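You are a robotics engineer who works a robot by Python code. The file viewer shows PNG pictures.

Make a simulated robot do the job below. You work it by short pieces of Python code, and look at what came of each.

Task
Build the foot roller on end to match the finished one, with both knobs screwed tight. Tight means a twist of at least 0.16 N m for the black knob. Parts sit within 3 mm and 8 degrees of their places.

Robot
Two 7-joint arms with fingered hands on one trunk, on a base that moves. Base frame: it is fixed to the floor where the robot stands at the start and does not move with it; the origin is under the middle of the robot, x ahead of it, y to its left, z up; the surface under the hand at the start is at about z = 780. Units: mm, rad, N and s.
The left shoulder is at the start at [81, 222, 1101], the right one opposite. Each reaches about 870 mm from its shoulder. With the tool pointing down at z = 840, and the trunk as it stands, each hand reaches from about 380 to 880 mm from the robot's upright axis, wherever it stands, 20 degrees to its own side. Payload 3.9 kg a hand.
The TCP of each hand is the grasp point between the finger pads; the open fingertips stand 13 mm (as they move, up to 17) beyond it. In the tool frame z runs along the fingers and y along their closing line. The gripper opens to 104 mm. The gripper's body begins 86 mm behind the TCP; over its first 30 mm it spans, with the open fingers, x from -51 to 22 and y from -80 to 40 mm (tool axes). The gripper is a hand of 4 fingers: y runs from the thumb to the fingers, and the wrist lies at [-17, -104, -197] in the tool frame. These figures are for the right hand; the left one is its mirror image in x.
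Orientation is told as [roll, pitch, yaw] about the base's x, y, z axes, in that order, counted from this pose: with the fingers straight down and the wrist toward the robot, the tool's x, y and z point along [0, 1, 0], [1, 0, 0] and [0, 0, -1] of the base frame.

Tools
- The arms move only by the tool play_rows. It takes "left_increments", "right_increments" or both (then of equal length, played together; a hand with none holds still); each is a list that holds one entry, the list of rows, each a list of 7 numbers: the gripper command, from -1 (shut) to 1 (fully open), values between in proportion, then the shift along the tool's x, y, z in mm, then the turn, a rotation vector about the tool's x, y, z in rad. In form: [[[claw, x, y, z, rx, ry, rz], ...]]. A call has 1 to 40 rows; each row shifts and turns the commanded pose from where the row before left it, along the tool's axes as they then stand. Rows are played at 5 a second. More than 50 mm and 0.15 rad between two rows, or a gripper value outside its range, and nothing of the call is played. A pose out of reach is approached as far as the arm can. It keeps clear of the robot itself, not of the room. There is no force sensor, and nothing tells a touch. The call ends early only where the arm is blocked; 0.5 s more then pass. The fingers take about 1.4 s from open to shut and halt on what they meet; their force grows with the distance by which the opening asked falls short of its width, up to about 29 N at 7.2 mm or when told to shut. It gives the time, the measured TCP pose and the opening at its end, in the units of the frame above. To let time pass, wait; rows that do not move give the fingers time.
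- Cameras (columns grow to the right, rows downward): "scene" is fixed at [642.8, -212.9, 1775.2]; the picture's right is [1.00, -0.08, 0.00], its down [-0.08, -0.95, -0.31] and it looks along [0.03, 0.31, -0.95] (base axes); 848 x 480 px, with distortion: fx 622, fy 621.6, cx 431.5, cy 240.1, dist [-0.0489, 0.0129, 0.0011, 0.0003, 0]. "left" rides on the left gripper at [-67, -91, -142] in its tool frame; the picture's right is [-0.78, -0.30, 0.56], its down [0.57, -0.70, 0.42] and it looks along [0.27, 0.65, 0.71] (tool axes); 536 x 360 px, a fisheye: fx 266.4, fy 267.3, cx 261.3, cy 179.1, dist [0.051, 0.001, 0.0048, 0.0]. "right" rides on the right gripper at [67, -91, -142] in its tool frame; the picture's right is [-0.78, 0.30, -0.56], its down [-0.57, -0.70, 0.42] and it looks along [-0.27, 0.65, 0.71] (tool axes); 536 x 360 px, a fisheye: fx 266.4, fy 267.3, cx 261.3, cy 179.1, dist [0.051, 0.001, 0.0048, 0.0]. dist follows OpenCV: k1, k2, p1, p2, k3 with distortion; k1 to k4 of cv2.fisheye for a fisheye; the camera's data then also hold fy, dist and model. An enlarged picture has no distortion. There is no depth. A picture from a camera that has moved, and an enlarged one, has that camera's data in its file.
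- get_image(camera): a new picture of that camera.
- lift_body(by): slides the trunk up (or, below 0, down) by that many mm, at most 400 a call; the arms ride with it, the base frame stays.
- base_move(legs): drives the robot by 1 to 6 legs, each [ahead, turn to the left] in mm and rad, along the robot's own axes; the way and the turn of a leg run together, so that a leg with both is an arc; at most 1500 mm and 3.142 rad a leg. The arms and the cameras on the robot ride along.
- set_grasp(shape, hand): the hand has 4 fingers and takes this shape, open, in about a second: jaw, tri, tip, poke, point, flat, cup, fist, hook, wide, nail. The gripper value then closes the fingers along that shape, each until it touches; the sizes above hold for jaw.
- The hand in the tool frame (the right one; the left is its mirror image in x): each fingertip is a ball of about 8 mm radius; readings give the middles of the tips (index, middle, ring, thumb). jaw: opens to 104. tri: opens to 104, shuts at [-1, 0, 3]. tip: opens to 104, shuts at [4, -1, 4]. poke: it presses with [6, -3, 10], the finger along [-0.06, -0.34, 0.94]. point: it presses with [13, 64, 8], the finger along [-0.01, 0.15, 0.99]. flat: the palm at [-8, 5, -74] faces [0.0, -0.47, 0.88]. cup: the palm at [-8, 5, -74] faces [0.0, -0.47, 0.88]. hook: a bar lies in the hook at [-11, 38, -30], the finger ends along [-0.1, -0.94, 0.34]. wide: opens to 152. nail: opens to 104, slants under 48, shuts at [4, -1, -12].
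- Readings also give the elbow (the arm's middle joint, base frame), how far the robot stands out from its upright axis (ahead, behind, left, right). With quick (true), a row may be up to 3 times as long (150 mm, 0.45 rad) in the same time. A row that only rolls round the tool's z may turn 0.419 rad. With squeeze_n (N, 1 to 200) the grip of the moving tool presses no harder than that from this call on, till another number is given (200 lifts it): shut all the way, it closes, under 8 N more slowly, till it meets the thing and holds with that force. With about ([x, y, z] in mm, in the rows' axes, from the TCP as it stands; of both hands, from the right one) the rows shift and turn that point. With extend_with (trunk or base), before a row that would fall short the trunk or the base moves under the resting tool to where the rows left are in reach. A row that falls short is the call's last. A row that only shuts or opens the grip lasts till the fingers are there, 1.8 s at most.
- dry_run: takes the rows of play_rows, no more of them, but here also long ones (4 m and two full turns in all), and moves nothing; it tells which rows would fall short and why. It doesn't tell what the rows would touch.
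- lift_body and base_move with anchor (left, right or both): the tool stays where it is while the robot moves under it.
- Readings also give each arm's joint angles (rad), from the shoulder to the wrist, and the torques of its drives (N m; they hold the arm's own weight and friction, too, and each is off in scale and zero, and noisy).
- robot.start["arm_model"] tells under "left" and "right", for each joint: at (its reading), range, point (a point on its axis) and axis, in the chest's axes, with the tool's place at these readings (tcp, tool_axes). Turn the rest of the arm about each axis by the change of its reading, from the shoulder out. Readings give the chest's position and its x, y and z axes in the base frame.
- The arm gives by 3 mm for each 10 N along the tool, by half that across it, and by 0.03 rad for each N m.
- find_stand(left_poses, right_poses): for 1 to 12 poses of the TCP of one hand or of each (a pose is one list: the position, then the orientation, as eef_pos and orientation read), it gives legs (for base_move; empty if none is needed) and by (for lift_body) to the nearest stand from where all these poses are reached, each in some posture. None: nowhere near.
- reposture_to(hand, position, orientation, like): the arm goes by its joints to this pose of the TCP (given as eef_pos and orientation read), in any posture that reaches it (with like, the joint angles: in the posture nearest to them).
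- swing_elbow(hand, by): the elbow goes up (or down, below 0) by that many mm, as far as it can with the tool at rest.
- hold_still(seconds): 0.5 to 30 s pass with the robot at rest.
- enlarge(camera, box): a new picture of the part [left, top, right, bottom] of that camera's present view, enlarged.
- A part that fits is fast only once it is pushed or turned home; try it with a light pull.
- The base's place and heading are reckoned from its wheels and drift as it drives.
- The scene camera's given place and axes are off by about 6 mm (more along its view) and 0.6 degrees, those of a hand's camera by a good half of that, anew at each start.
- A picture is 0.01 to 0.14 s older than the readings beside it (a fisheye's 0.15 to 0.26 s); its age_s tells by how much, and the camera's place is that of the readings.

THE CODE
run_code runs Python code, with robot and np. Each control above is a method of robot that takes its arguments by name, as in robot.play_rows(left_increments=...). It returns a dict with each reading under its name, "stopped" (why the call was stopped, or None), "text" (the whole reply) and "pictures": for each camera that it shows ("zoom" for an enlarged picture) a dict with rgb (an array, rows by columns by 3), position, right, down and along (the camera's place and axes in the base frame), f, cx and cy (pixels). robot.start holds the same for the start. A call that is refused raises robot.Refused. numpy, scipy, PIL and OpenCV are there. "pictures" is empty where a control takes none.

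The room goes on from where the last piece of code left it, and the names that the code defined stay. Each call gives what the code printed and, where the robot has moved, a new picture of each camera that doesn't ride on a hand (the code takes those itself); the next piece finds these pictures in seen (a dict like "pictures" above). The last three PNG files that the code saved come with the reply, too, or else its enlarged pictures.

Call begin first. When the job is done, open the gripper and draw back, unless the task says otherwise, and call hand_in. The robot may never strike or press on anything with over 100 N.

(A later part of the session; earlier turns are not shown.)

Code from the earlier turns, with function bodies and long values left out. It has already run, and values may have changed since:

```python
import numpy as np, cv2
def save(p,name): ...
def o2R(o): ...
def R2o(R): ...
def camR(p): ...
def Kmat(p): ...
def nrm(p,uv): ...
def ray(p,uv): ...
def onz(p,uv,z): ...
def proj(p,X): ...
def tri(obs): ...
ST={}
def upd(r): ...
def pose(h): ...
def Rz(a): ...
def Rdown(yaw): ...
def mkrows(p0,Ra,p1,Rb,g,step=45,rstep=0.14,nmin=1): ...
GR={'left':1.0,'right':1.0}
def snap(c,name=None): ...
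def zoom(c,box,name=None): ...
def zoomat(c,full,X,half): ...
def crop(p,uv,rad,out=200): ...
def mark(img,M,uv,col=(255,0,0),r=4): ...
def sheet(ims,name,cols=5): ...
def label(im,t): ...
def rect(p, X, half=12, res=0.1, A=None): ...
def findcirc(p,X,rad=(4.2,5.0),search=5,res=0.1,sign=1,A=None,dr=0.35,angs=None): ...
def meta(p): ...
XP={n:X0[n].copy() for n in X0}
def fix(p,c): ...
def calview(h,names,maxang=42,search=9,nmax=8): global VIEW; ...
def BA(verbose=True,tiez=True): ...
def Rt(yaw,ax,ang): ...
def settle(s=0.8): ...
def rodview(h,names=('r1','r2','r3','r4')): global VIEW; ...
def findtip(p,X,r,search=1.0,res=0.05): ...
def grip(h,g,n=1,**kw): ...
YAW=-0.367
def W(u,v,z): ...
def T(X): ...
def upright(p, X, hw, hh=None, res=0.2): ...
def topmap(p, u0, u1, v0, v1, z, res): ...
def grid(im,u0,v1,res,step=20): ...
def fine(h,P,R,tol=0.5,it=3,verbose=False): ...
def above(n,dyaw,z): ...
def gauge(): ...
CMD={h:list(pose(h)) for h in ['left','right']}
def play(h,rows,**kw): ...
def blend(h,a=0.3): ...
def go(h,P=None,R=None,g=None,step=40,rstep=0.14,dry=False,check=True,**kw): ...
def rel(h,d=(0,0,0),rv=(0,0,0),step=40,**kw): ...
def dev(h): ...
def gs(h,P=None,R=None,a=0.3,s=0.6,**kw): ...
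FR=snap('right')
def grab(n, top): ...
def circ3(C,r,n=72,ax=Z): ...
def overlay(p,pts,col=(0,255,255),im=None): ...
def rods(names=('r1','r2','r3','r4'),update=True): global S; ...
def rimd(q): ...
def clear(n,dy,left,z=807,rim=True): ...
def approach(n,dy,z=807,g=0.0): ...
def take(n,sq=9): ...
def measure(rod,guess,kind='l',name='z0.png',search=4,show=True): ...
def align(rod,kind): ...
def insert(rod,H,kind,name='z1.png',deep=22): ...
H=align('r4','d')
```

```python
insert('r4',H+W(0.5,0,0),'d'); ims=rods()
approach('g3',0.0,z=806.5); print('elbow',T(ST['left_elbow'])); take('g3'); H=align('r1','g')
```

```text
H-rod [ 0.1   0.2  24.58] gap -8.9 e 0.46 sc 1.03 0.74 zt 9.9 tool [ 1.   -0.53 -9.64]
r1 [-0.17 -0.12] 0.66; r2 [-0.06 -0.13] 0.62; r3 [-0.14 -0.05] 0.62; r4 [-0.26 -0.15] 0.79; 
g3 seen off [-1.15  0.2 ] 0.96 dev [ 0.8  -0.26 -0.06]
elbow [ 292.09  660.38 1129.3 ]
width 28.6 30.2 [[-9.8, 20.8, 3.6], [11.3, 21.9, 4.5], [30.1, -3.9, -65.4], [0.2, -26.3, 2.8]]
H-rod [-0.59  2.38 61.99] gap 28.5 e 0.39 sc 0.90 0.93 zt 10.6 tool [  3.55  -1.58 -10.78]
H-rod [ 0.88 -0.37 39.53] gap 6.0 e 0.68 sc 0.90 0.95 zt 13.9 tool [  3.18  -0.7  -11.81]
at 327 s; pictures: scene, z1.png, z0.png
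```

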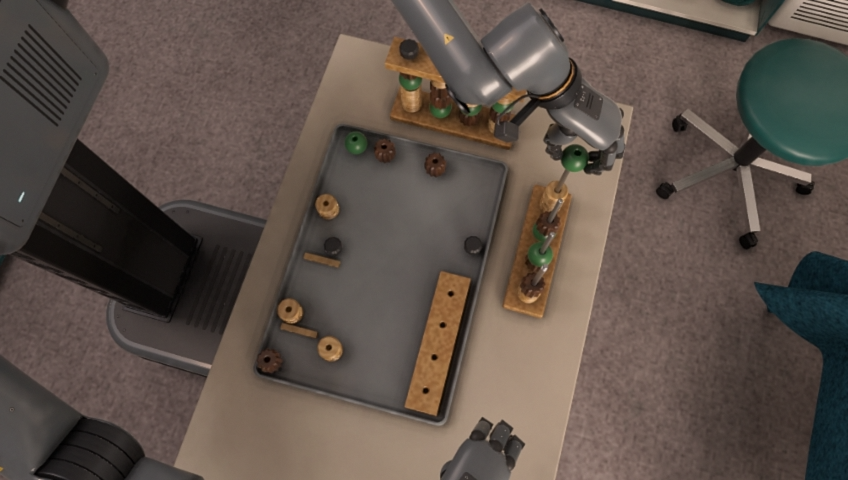

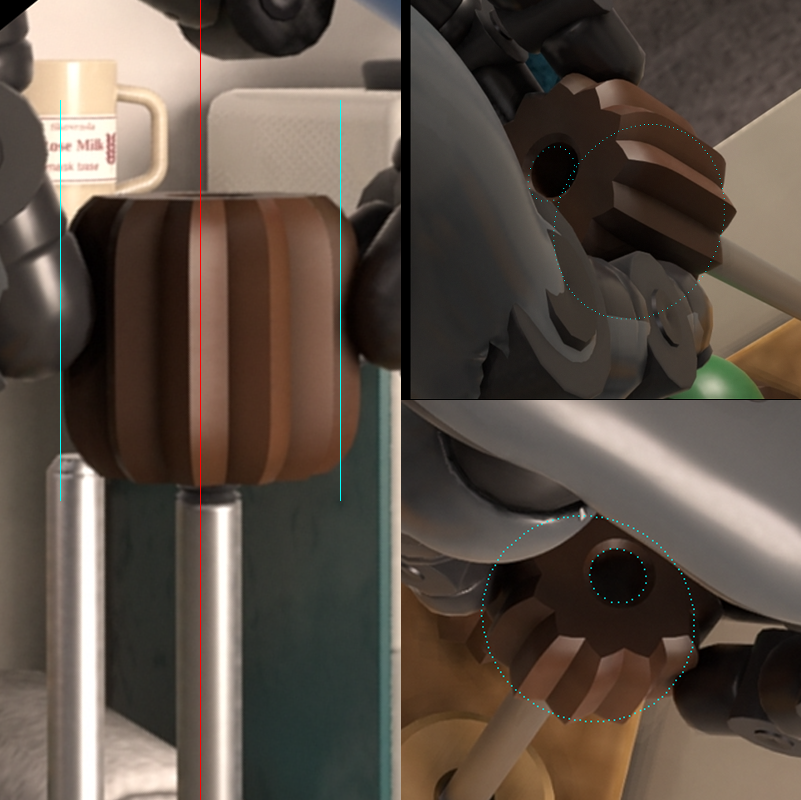

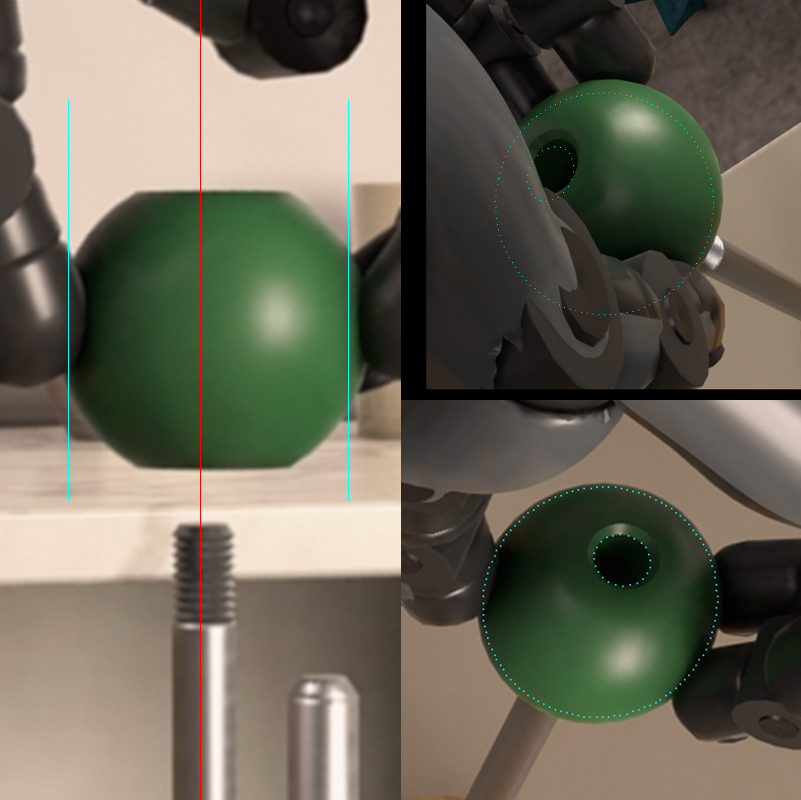

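```python
insert('r1',H+W(0.3,0,0),'g'); ims=rods()
P,R=above('d2',0.12,900); go('left',W(570,400,930),R); gs('left',P,R); print(T(ST['left_elbow']),ST['left_joint angles'])
save(zoom('right',[30,0,190,110]),'z0.png'); zoom('scene',[290,10,540,200],'z2.png')
```

```text
H-rod [-0.52 -1.24 24.24] gap -9.3 e 0.78 sc 0.98 0.84 zt 10.8 tool [  2.05  -1.28 -11.56]
r1 [-0.14 -0.05] 0.7; r2 [0.36 0.19] 0.57; r3 [0.15 0.17] 0.58; r4 [-0.26 -0.15] 0.81; 
[ 241.1   715.56 1207.7 ] [0.787, 1.353, -1.319, 2.173, 0.435, -1.004, 1.524]
at 339 s; pictures: scene, z1.png, z0.png, z2.png
```

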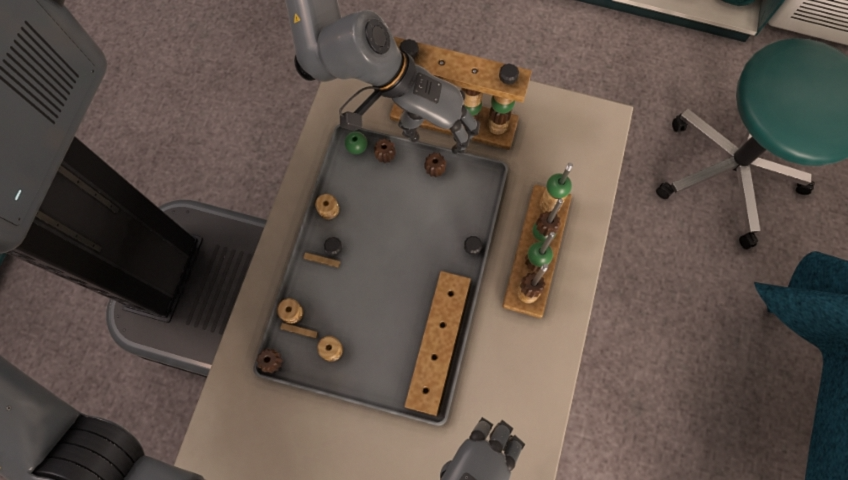

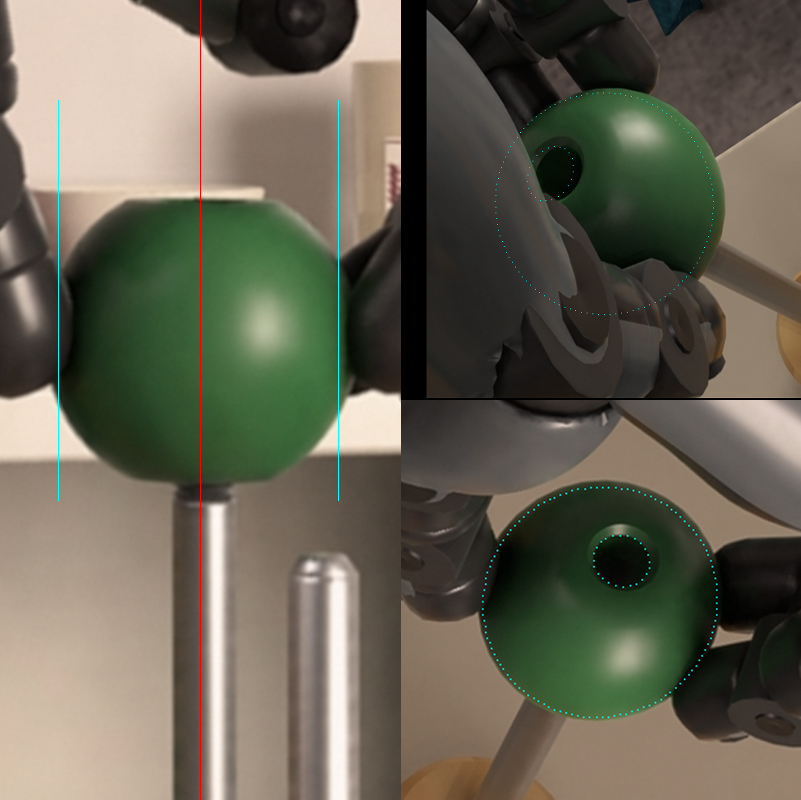

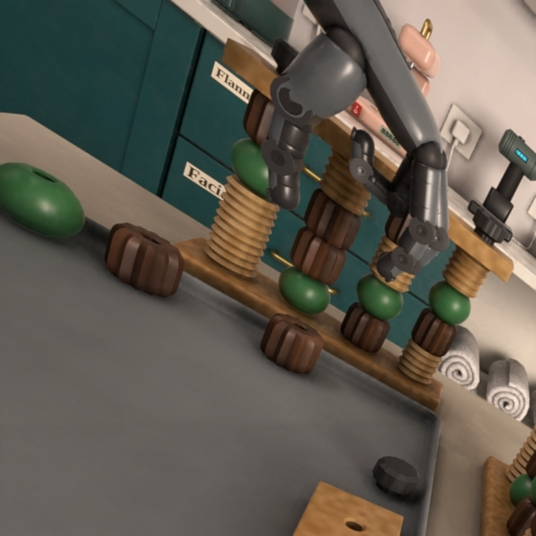

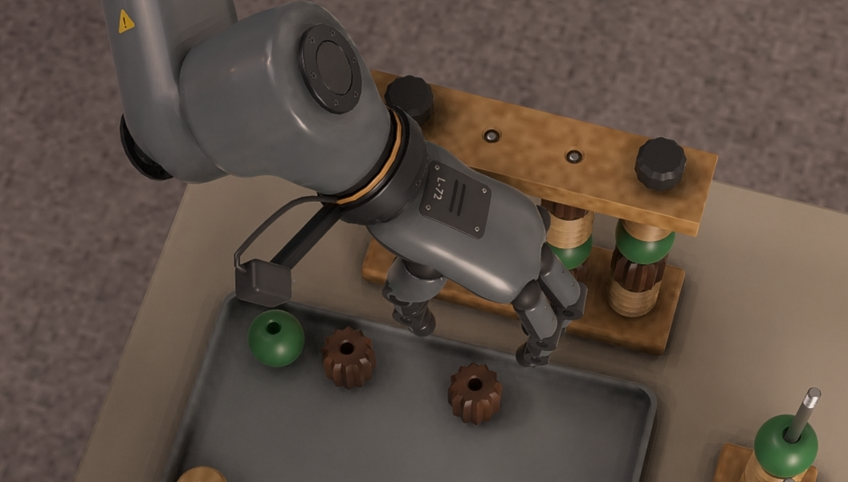

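```python
approach('d2',0.12,z=807); print('elbow',T(ST['left_elbow'])); take('d2'); H=align('r2','d')
```

```text
d2 seen off [-1.85  0.2 ] 1.01 dev [-0.33 -0.7  -0.6 ]
elbow [ 246.18  698.44 1152.4 ]
width 28.6 28.5 [[-8.9, 20.1, 4.7], [10.9, 23.1, 4.1], [30.5, -5.3, -64.4], [0.8, -24.1, 3.6]]
H-rod [-0.22  0.49 75.69] gap 42.2 e 0.68 sc 1.00 0.88 zt 11.6 tool [  1.87  -0.94 -11.29]
H-rod [ 0.9  -0.02 39.13] gap 5.6 e 1.27 sc 1.02 0.89 zt 13.2 tool [  1.85  -0.04 -11.92]
at 356 s; pictures: scene, z0.png
```

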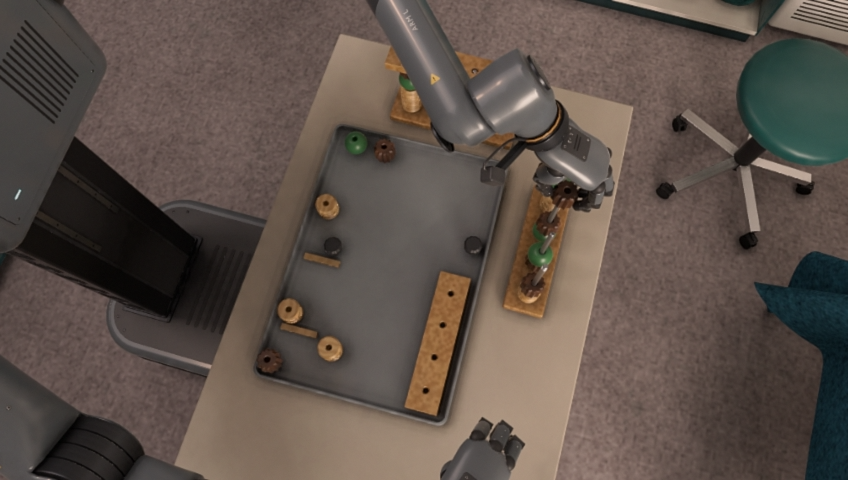

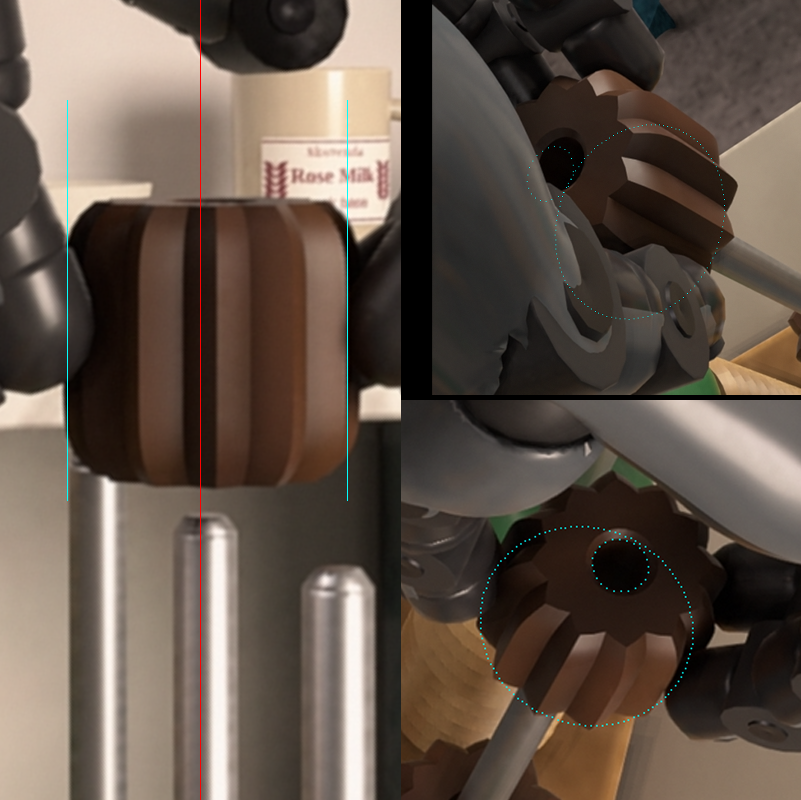

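```python
insert('r2',H+W(0,0.5,-1),'d'); ims=rods()
approach('l6',-1.3,z=807); print('elbow',T(ST['left_elbow'])); take('l6'); H=align('r3','l')
```

```text
H-rod [-0.11 -0.23 24.65] gap -8.8 e 0.74 sc 0.96 0.81 zt 8.5 tool [  1.98  -0.43 -11.07]
r1 [-0.14 -0.05] 0.73; r2 [-0.03 -0.06] 0.56; r3 [0.15 0.17] 0.62; r4 [-0.26 -0.15] 0.8; 
l6 seen off [0.47 2.11] 0.83 dev [-0.49 -0.65  0.  ]
elbow [ 376.49  540.05 1124.4 ]
width 25.6 24.3 [[-9.7, 20.2, 3.6], [10.7, 18.3, 5.4], [30.6, -4.5, -65.3], [0.0, -24.3, 2.7]]
H-rod [-0.33  1.8  76.02] gap 42.5 e 0.10 sc 0.79 0.84 zt 10.3 tool [  2.32  -1.51 -10.41]
H-rod [-0.38 -0.68 38.5 ] gap 5.0 e 0.46 sc 0.79 0.82 zt 6.5 tool [  1.63  -1.89 -10.41]
at 385 s; pictures: scene, z1.png, z0.png
```

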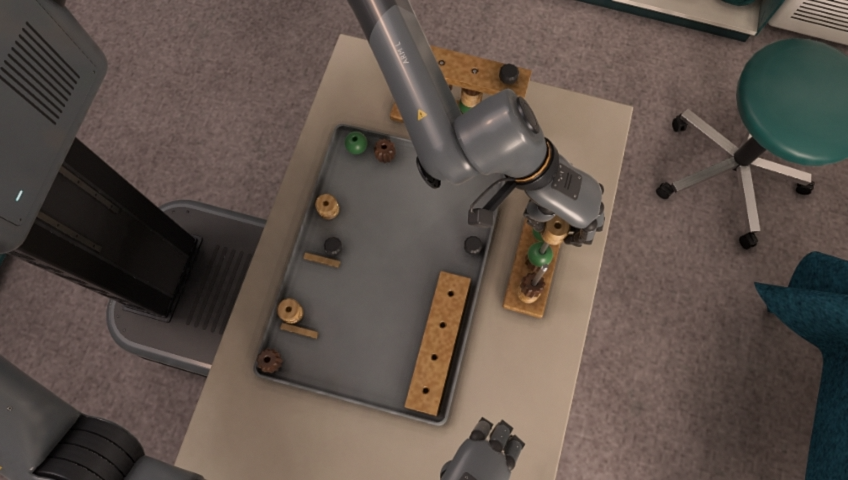

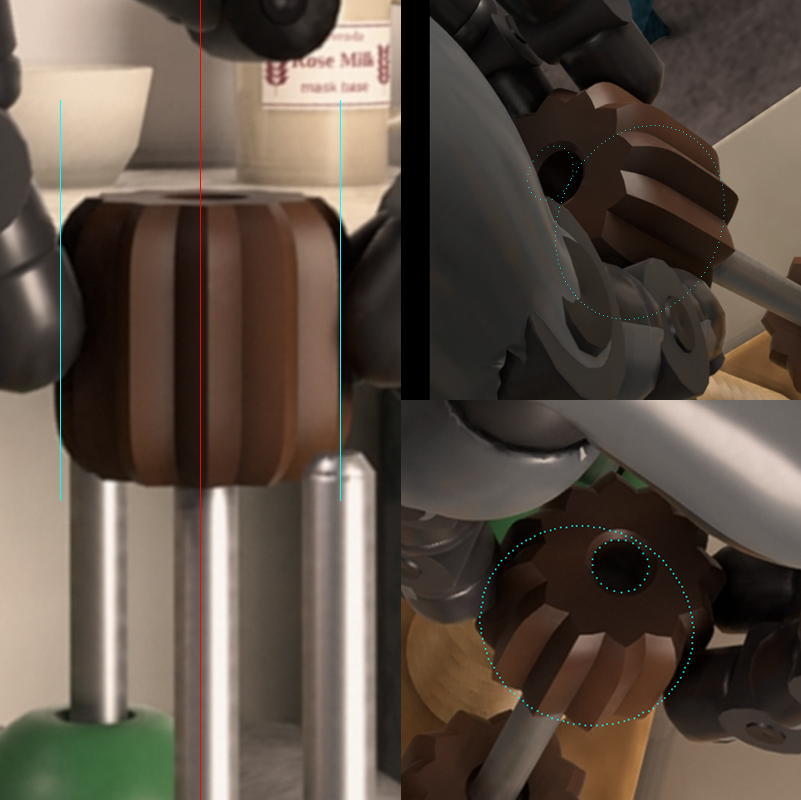

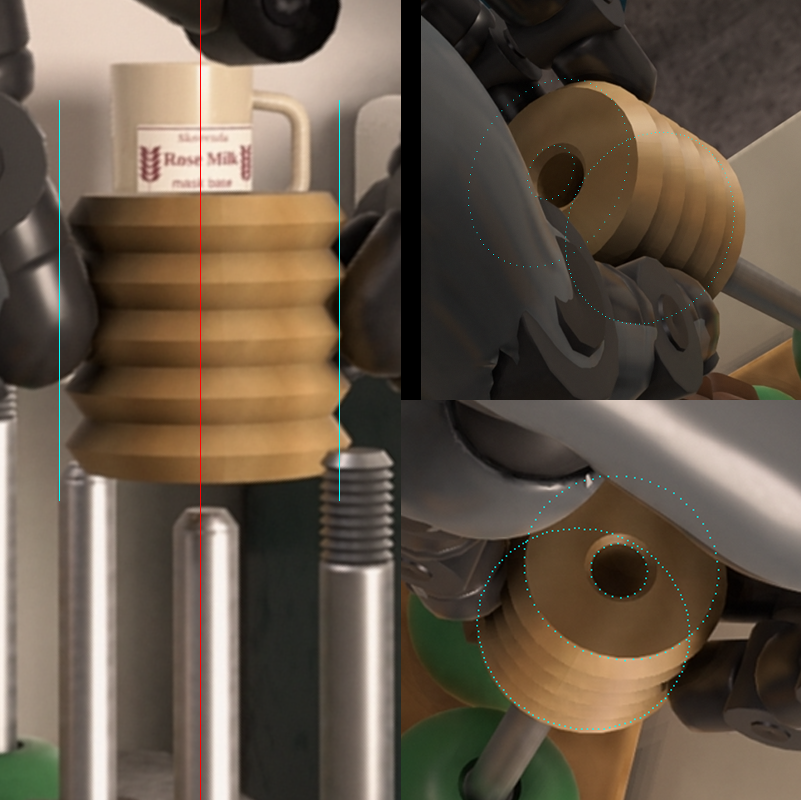

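```python
insert('r3',H,'l'); ims=rods()
go('left',W(520,380,930))
def drypath(h,wps):
    p,R=CMD[h]; rows=[]
    for P,Q in wps: rows+=mkrows(p,R,P,Q,GR[h],60,0.2); p,R=P,Q
    return robot.dry_run(**{h+'_increments':[rows]})['text'].split('\n')[0][:130]
for n,ds in dict(g1=[-1.2,-0.8,0.8],d1=[0,0.2],l1=[-1.5,-0.6,0],d6=[0.1,-0.8],l5=[0.1,-0.4]).items():
    for d in ds:
        t=T(XP[n]); print(n,d,drypath('left',[(W(520,min(t[1],400),930),Rdown(YAW+d)),above(n,d,905),above(n,d,807)]))
```

```text
H-rod [ 0.43  0.07 24.48] gap -9.0 e 0.55 sc 0.80 0.78 zt 10.3 tool [  1.9   -1.35 -10.39]
r1 [-0.14 -0.05] 0.72; r2 [-0.03 -0.06] 0.56; r3 [0.12 0.1 ] 0.62; r4 [-0.26 -0.15] 0.79; 
g1 -1.2 every row is in reach
g1 -0.8 every row is in reach
g1 0.8 every row is in reach
d1 0 every row is in reach
d1 0.2 every row is in reach
l1 -1.5 every row is in reach
l1 -0.6 every row is in reach
l1 0 every row is in reach
d6 0.1 every row is in reach
d6 -0.8 every row is in reach
l5 0.1 every row is in reach
l5 -0.4 every row is in reach
at 397 s; pictures: scene, z1.png
```

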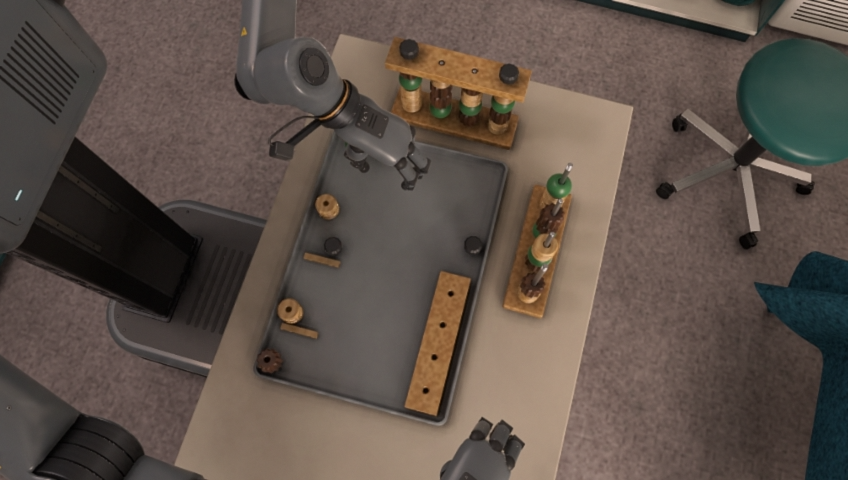

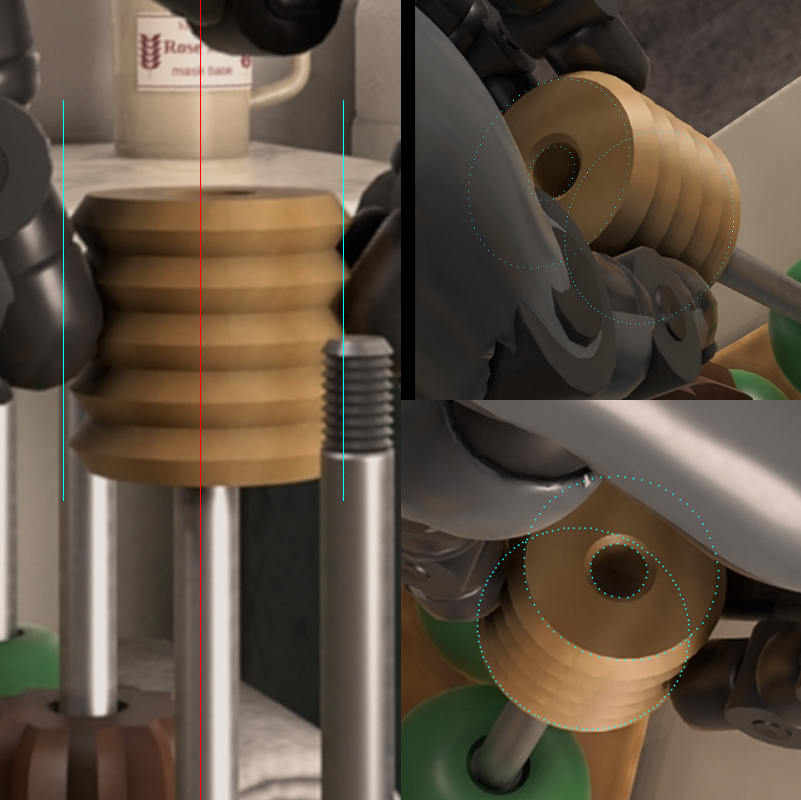

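```python
approach('g1',-1.0,z=809); print('elbow',T(ST['left_elbow']),dev('left'))
zoom('left',[200,150,360,310],'z0.png'); save(zoomat('right',fix(FR,'right'),XP['g1'],30),'z1.png')
```

```text
g1 seen off [-0.48  1.96] 0.89 dev [-0.63 -0.85  0.42]
elbow [ 186.08  739.41 1239.8 ] (array([ 0.43,  0.47, -0.32]), array([ 0.43, -0.67, -0.  ]))
at 404 s; pictures: scene, z0.png, z1.png
```

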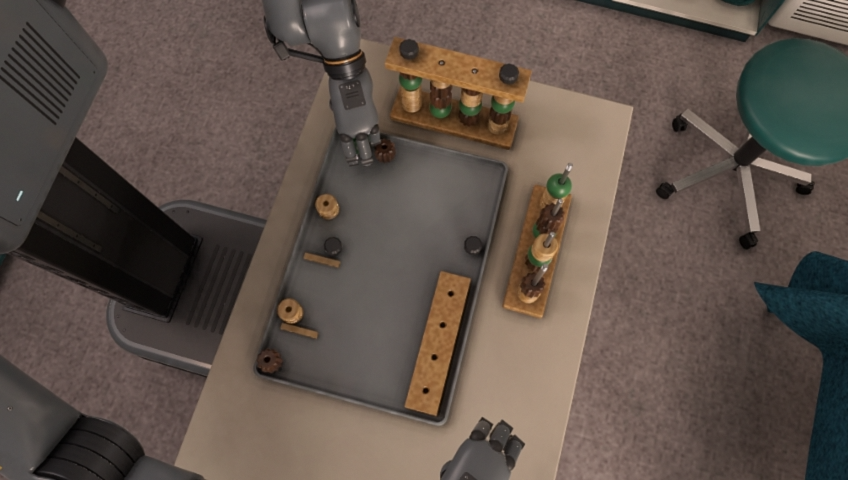

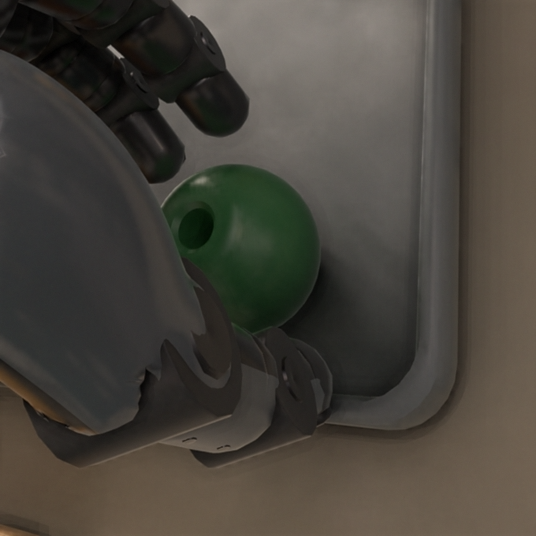

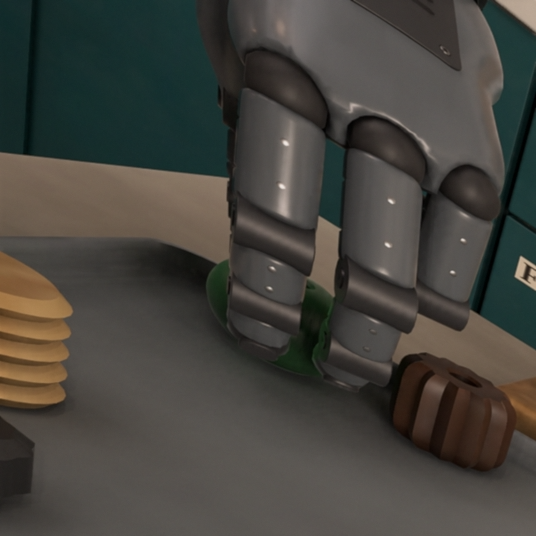

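```python
take('g1'); H=align('r4','g')
```

```text
width 31.8 30.4 [[-9.3, 22.4, 3.9], [11.2, 23.0, 4.3], [30.1, -5.2, -64.0], [0.0, -25.1, 3.1]]
H-rod [-0.42  3.45 58.96] gap 25.5 e 0.62 sc 0.97 0.53 zt 7.2 tool [ 3.7  -1.32 -7.82]
Traceback (most recent call last):
  File "code50", line 2, in <module>
    take('g1'); H=align('r4','g')
                  ~~~~~^^^^^^^^^^
  File "code36", line 52, in align
    H=measure(rod,np.r_[XP[rod][:2],CMD['left'][0][2]+ZIN[0]],kind,show=False,search=6)
  File "code36", line 45, in measure
    if sb<0.55: raise RuntimeError('bore not found')
                ^^^^^^^^^^^^^^^^^^^^^^^^^^^^^^^^^^^^
RuntimeError: bore not found
at 413 s; pictures: scene, 913_zoom.png, 914_zoom.png
```

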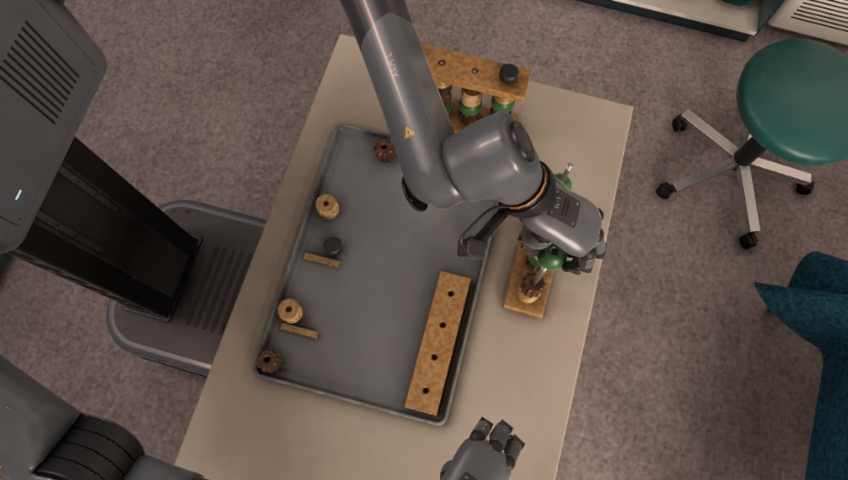

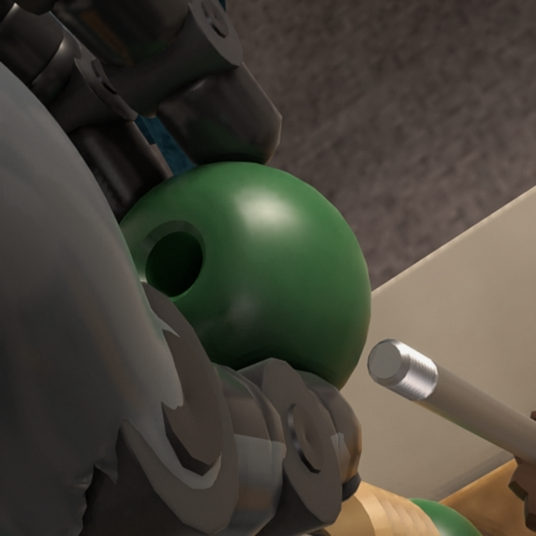

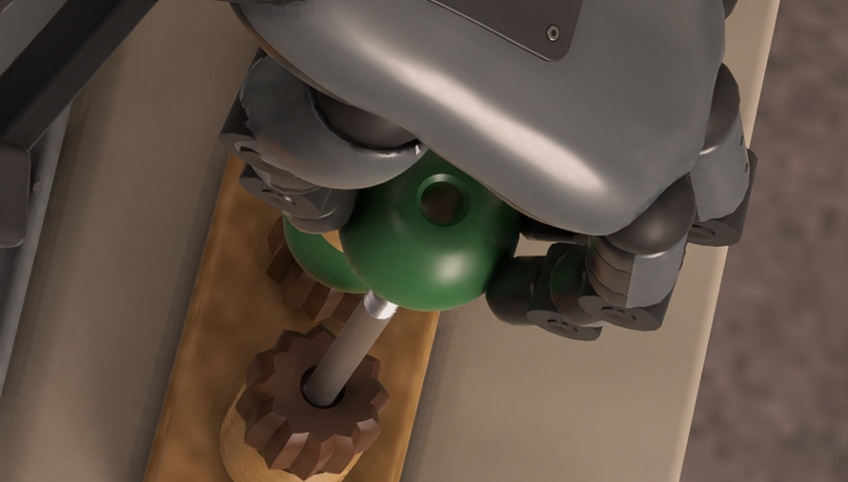

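```python
_fc=findcirc
def findcirc(p,X,**kw):
    q=dict(p); q['rgb']=np.repeat(p['rgb'][...,1:2],3,2); return _fc(q,X,**kw)
H=measure('r4',XP['r4']+W(-0.4,3.4,59),'g',show=False)
d=XP['r4']-H; d[2]=-(H[2]+1.5-35-XP['r4'][2]-5)
rel('left',d,step=12); settle(0.8); H=measure('r4',H+d,'g')
```

```text
H-rod [-0.41  3.3  58.79] gap 25.3 e 0.51 sc 0.90 0.60 zt 7.3 tool [ 3.54 -1.31 -7.66]
H-rod [ 0.25 -1.3  37.76] gap 4.3 e 0.51 sc 0.89 0.60 zt 4.7 tool [ 2.24 -1.06 -6.91]
at 415 s; pictures: scene, z0.png
```

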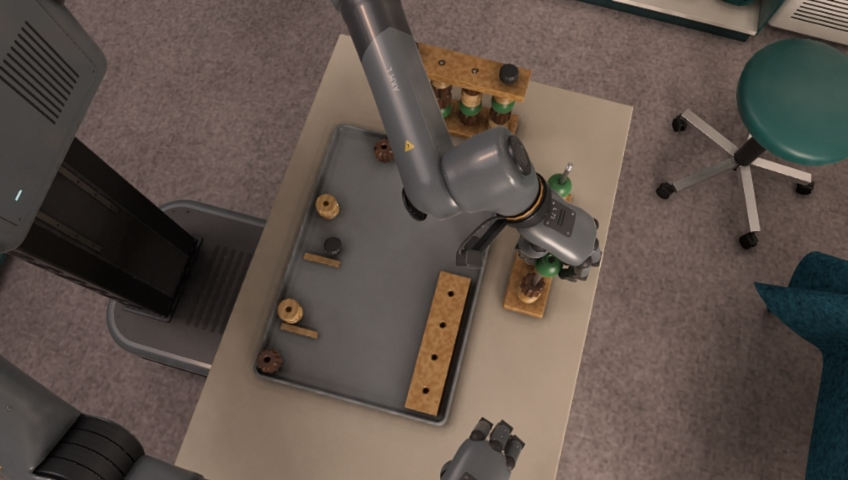

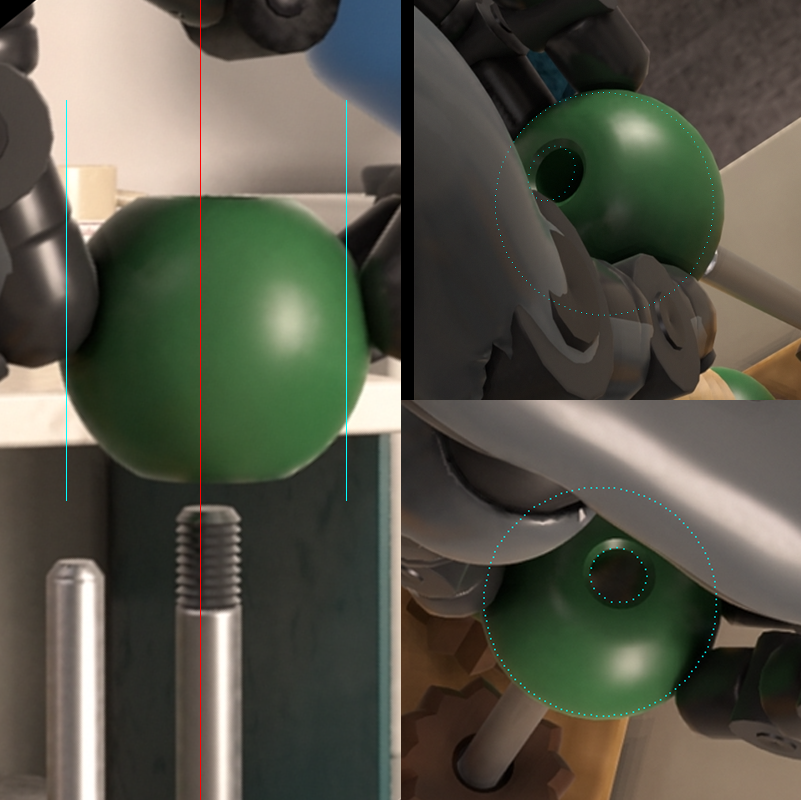

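```python
insert('r4',H,'g'); ims=rods()
approach('d1',0.1,z=807); print('elbow',T(ST['left_elbow'])); take('d1'); H=align('r1','d')
```

```text
H-rod [ 0.21 -0.17 24.49] gap -9.0 e 0.12 sc 0.89 0.68 zt 6.8 tool [ 2.46 -0.93 -6.9 ]
r1 [-0.14 -0.05] 0.73; r2 [0.32 0.28] 0.55; r3 [0.17 0.12] 0.62; r4 [-0.22 -0.14] 0.79; 
d1 seen off [-1.09  0.6 ] 1.01 dev [-0.01  0.3  -0.42]
elbow [ 220.34  721.08 1188.1 ]
width 30.4 30.1 [[-8.5, 22.6, 4.1], [10.8, 23.6, 3.2], [29.8, -5.2, -63.5], [-0.3, -24.4, 2.3]]
H-rod [ 1.21  1.02 60.49] gap 27.0 e 0.88 sc 1.10 0.98 zt 9.0 tool [ 2.04  0.01 -9.76]
H-rod [-0.06 -0.53 38.66] gap 5.2 e 0.51 sc 1.11 0.96 zt 10.3 tool [ 1.51 -0.05 -9.93]
at 443 s; pictures: scene, z1.png, z0.png
```

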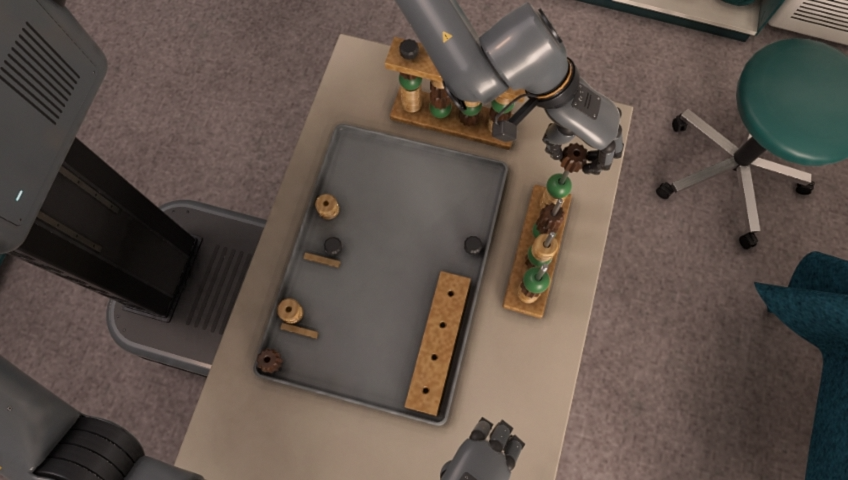

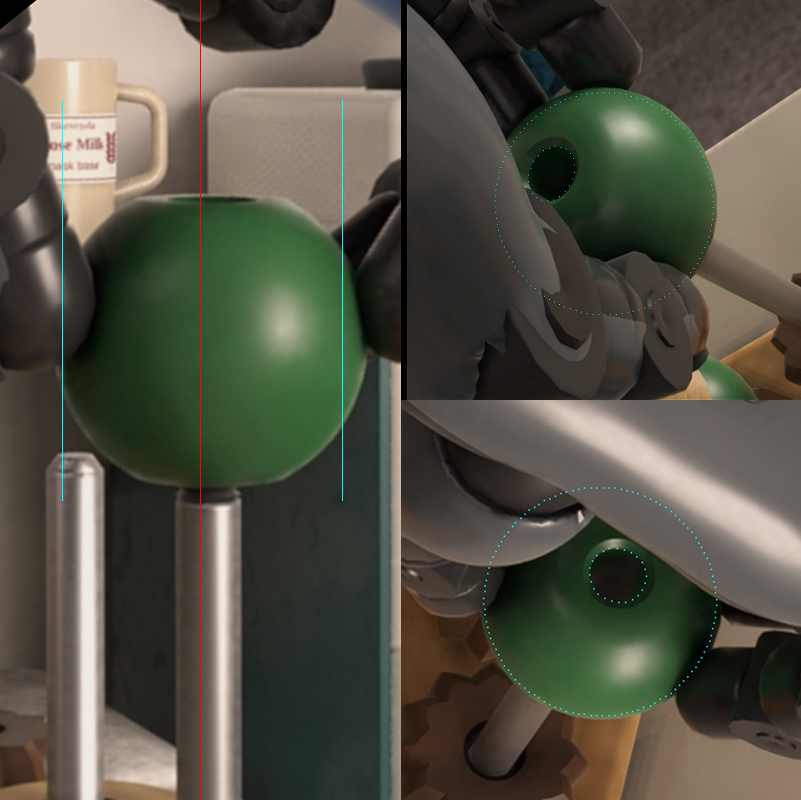

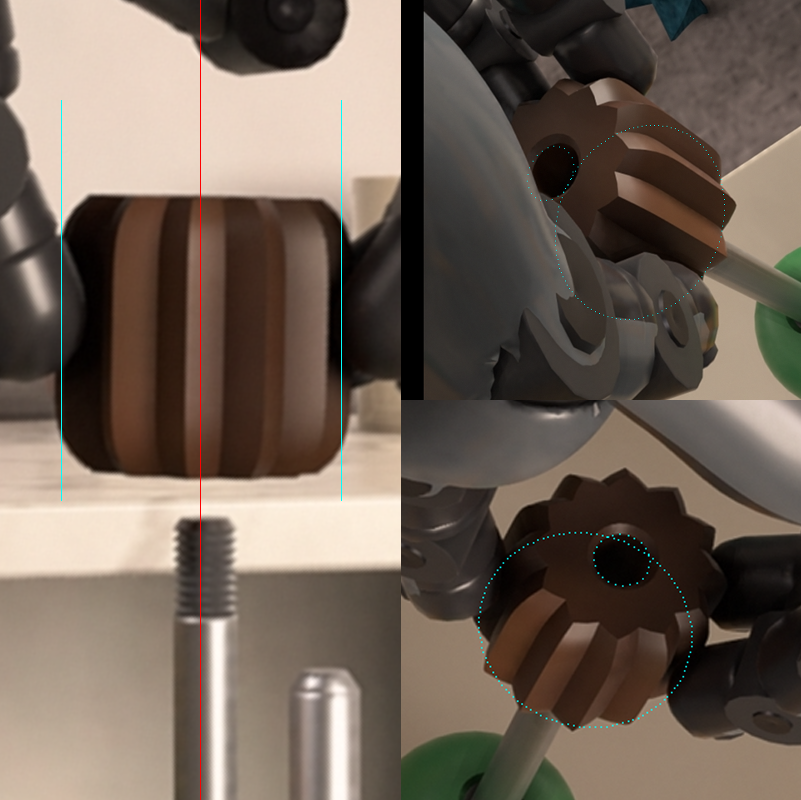

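```python
insert('r1',H+W(-0.4,0,0),'d'); ims=rods()
approach('l1',-0.3,z=809); print('elbow',T(ST['left_elbow'])); take('l1'); H=align('r2','l')
```

```text
H-rod [-0.51  0.35 25.4 ] gap -8.1 e 0.37 sc 1.06 0.94 zt 13.5 tool [  2.01  -0.82 -10.82]
r1 [-0.2  -0.03] 0.7; r2 [0.29 0.22] 0.56; r3 [0.18 0.23] 0.6; r4 [-0.22 -0.14] 0.81; 
l1 seen off [-0.2   1.37] 0.7 dev [-1.97  0.33 -0.18]
elbow [  6.87 527.81 974.4 ]
width 28.1 28.0 [[-9.0, 20.0, 3.4], [11.2, 20.5, 4.3], [30.6, -5.8, -63.1], [0.2, -23.7, 2.3]]
H-rod [-0.01  2.22 73.78] gap 40.3 e 0.70 sc 0.69 0.88 zt 8.7 tool [ 3.16 -1.2  -8.65]
H-rod [ 1.22 -1.39 37.8 ] gap 4.3 e 0.52 sc 0.66 0.85 zt 6.6 tool [ 1.77  0.02 -7.95]
at 473 s; pictures: scene, z1.png, z0.png
```

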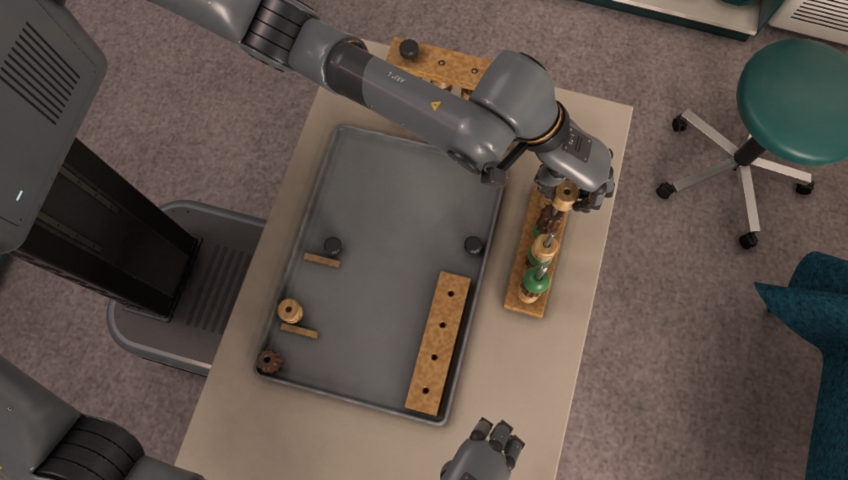

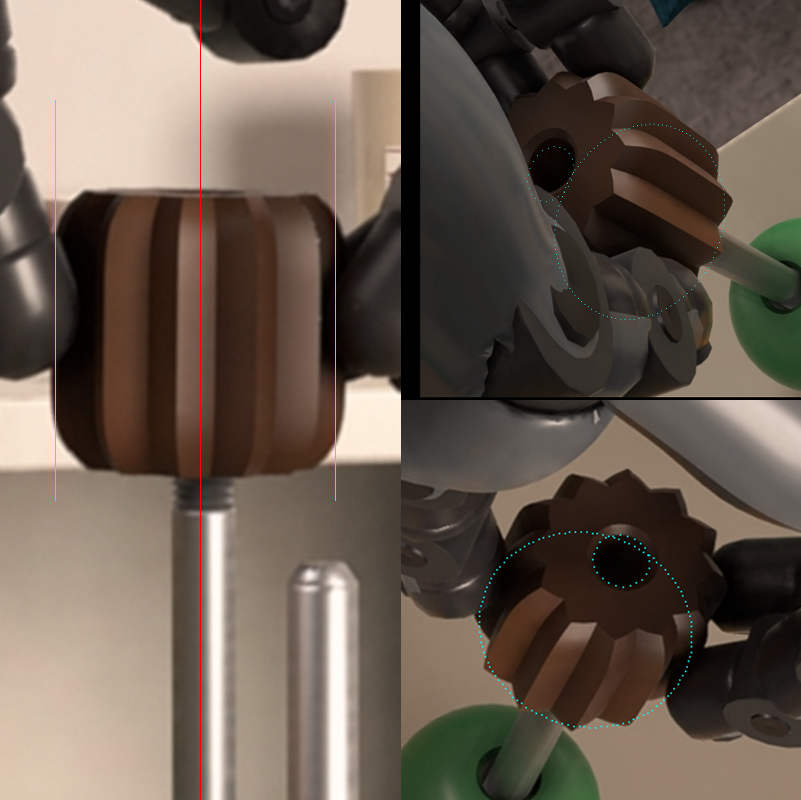

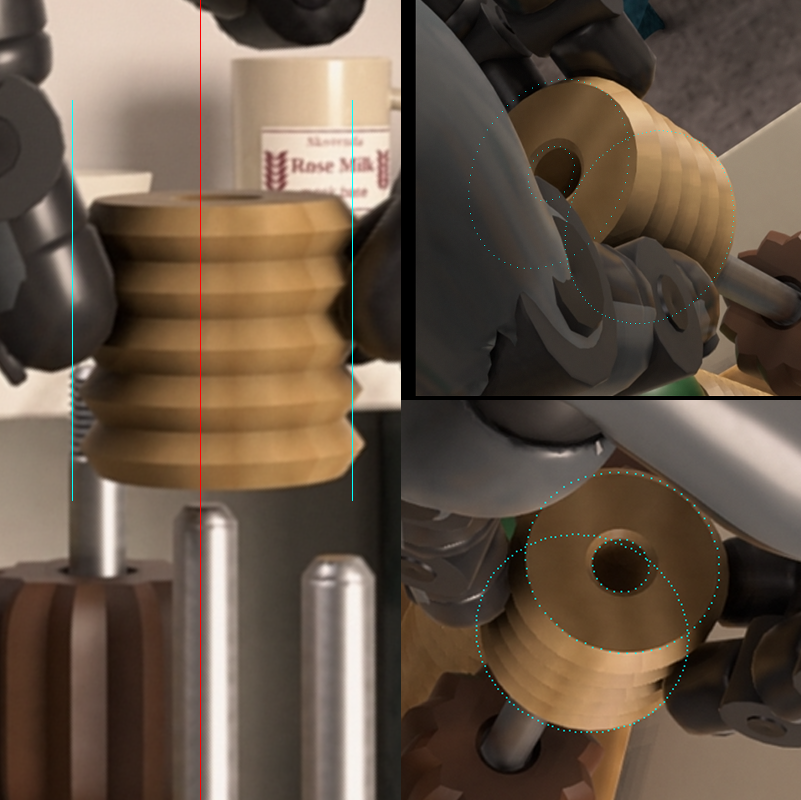

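```python
print('elbow',T(ST['left_elbow']),ST['left_joint angles'])
d=W(-1.5,0.5,0.5); rel('left',d); settle(0.8); H=measure('r2',H+d,'l')
```

```text
elbow [ 347.91  482.03 1065.3 ] [0.799, 0.225, -0.281, 1.258, 0.208, -1.333, 0.415]
H-rod [-1.2   0.25 38.3 ] gap 4.8 e 0.30 sc 0.66 0.87 zt 8.0 tool [ 2.91 -0.91 -7.96]
at 475 s; pictures: scene, z0.png
```

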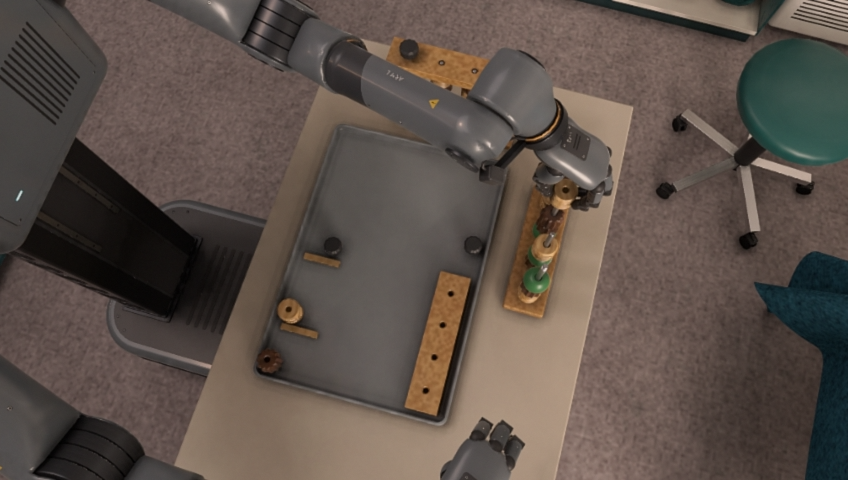

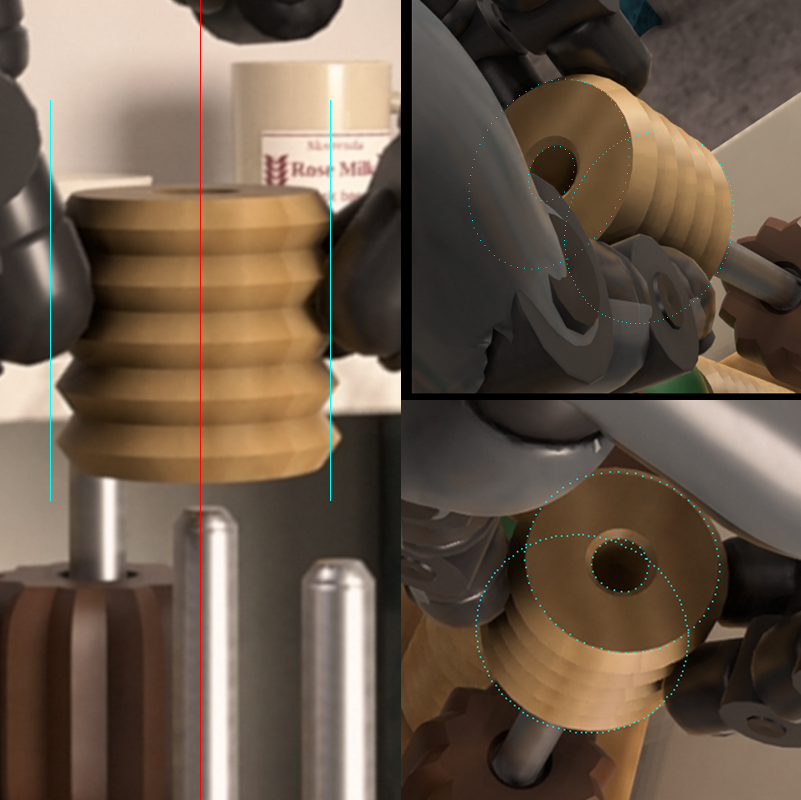

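```python
insert('r2',H+W(0.5,0.5,0),'l'); ims=rods()
r=upd(robot.swing_elbow(hand='left',by=150)); print(r['stopped'],T(ST['left_elbow']),dev('left')); settle(); blend('left',0.5)
approach('d6',0.1,z=809); print('elbow',T(ST['left_elbow']),dev('left'))
zoom('left',[200,150,360,310],'z0.png')
```

```text
H-rod [-0.84  0.   24.18] gap -9.3 e 0.49 sc 0.71 0.84 zt 6.4 tool [ 3.19 -1.04 -7.64]
r1 [-0.17 -0.12] 0.64; r2 [0.34 0.24] 0.58; r3 [-0.05 -0.02] 0.54; r4 [-0.22 -0.14] 0.8; 
None [ 300.58  661.72 1140.4 ] (array([ 0.02, -0.86, -0.35]), array([ 2.  , -1.68, -0.41]))
d6 seen off [-0.41  0.38] 1.05 dev [ 0.5  -0.46  0.96]
elbow [ 318.63  433.61 1031.3 ] (array([1.21, 0.89, 0.88]), array([ 2.07,  3.42, -0.8 ]))
at 496 s; pictures: scene, z1.png, z0.png
```

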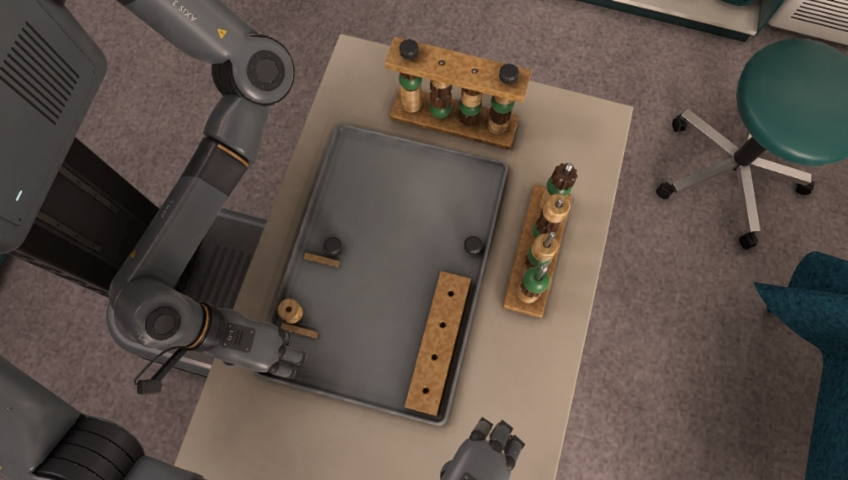

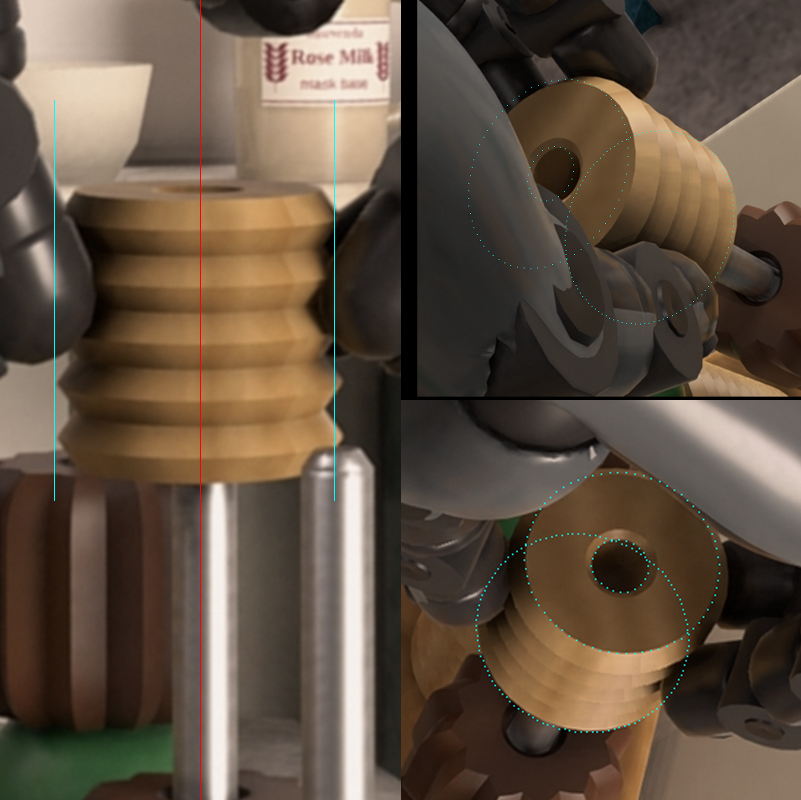

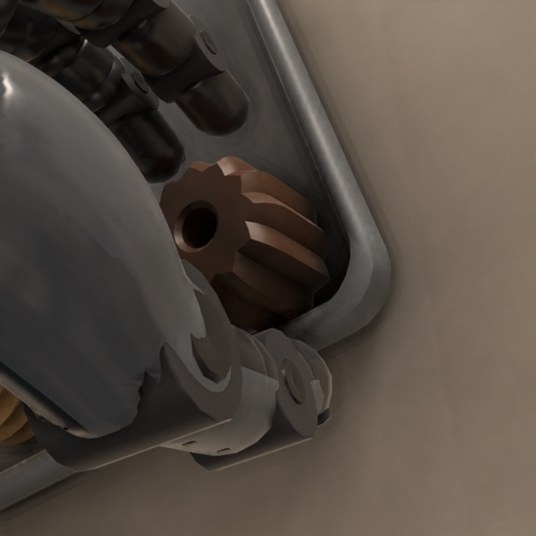

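```python
take('d6'); H=align('r3','d'); print('elbow',T(ST['left_elbow']))
```

```text
width 30.6 30.5 [[-9.2, 21.6, 3.1], [11.4, 22.1, 3.5], [30.1, -4.6, -64.3], [0.5, -24.0, 3.0]]
H-rod [ 0.64  0.84 72.74] gap 39.2 e 0.77 sc 1.12 0.90 zt 4.0 tool [ 1.63 -0.22 -8.38]
H-rod [ 0.21  1.27 37.68] gap 4.2 e 0.03 sc 1.11 0.89 zt 6.7 tool [ 2.9  -0.01 -7.55]
elbow [ 375.18  558.51 1147.8 ]
at 509 s; pictures: scene, z0.png
```

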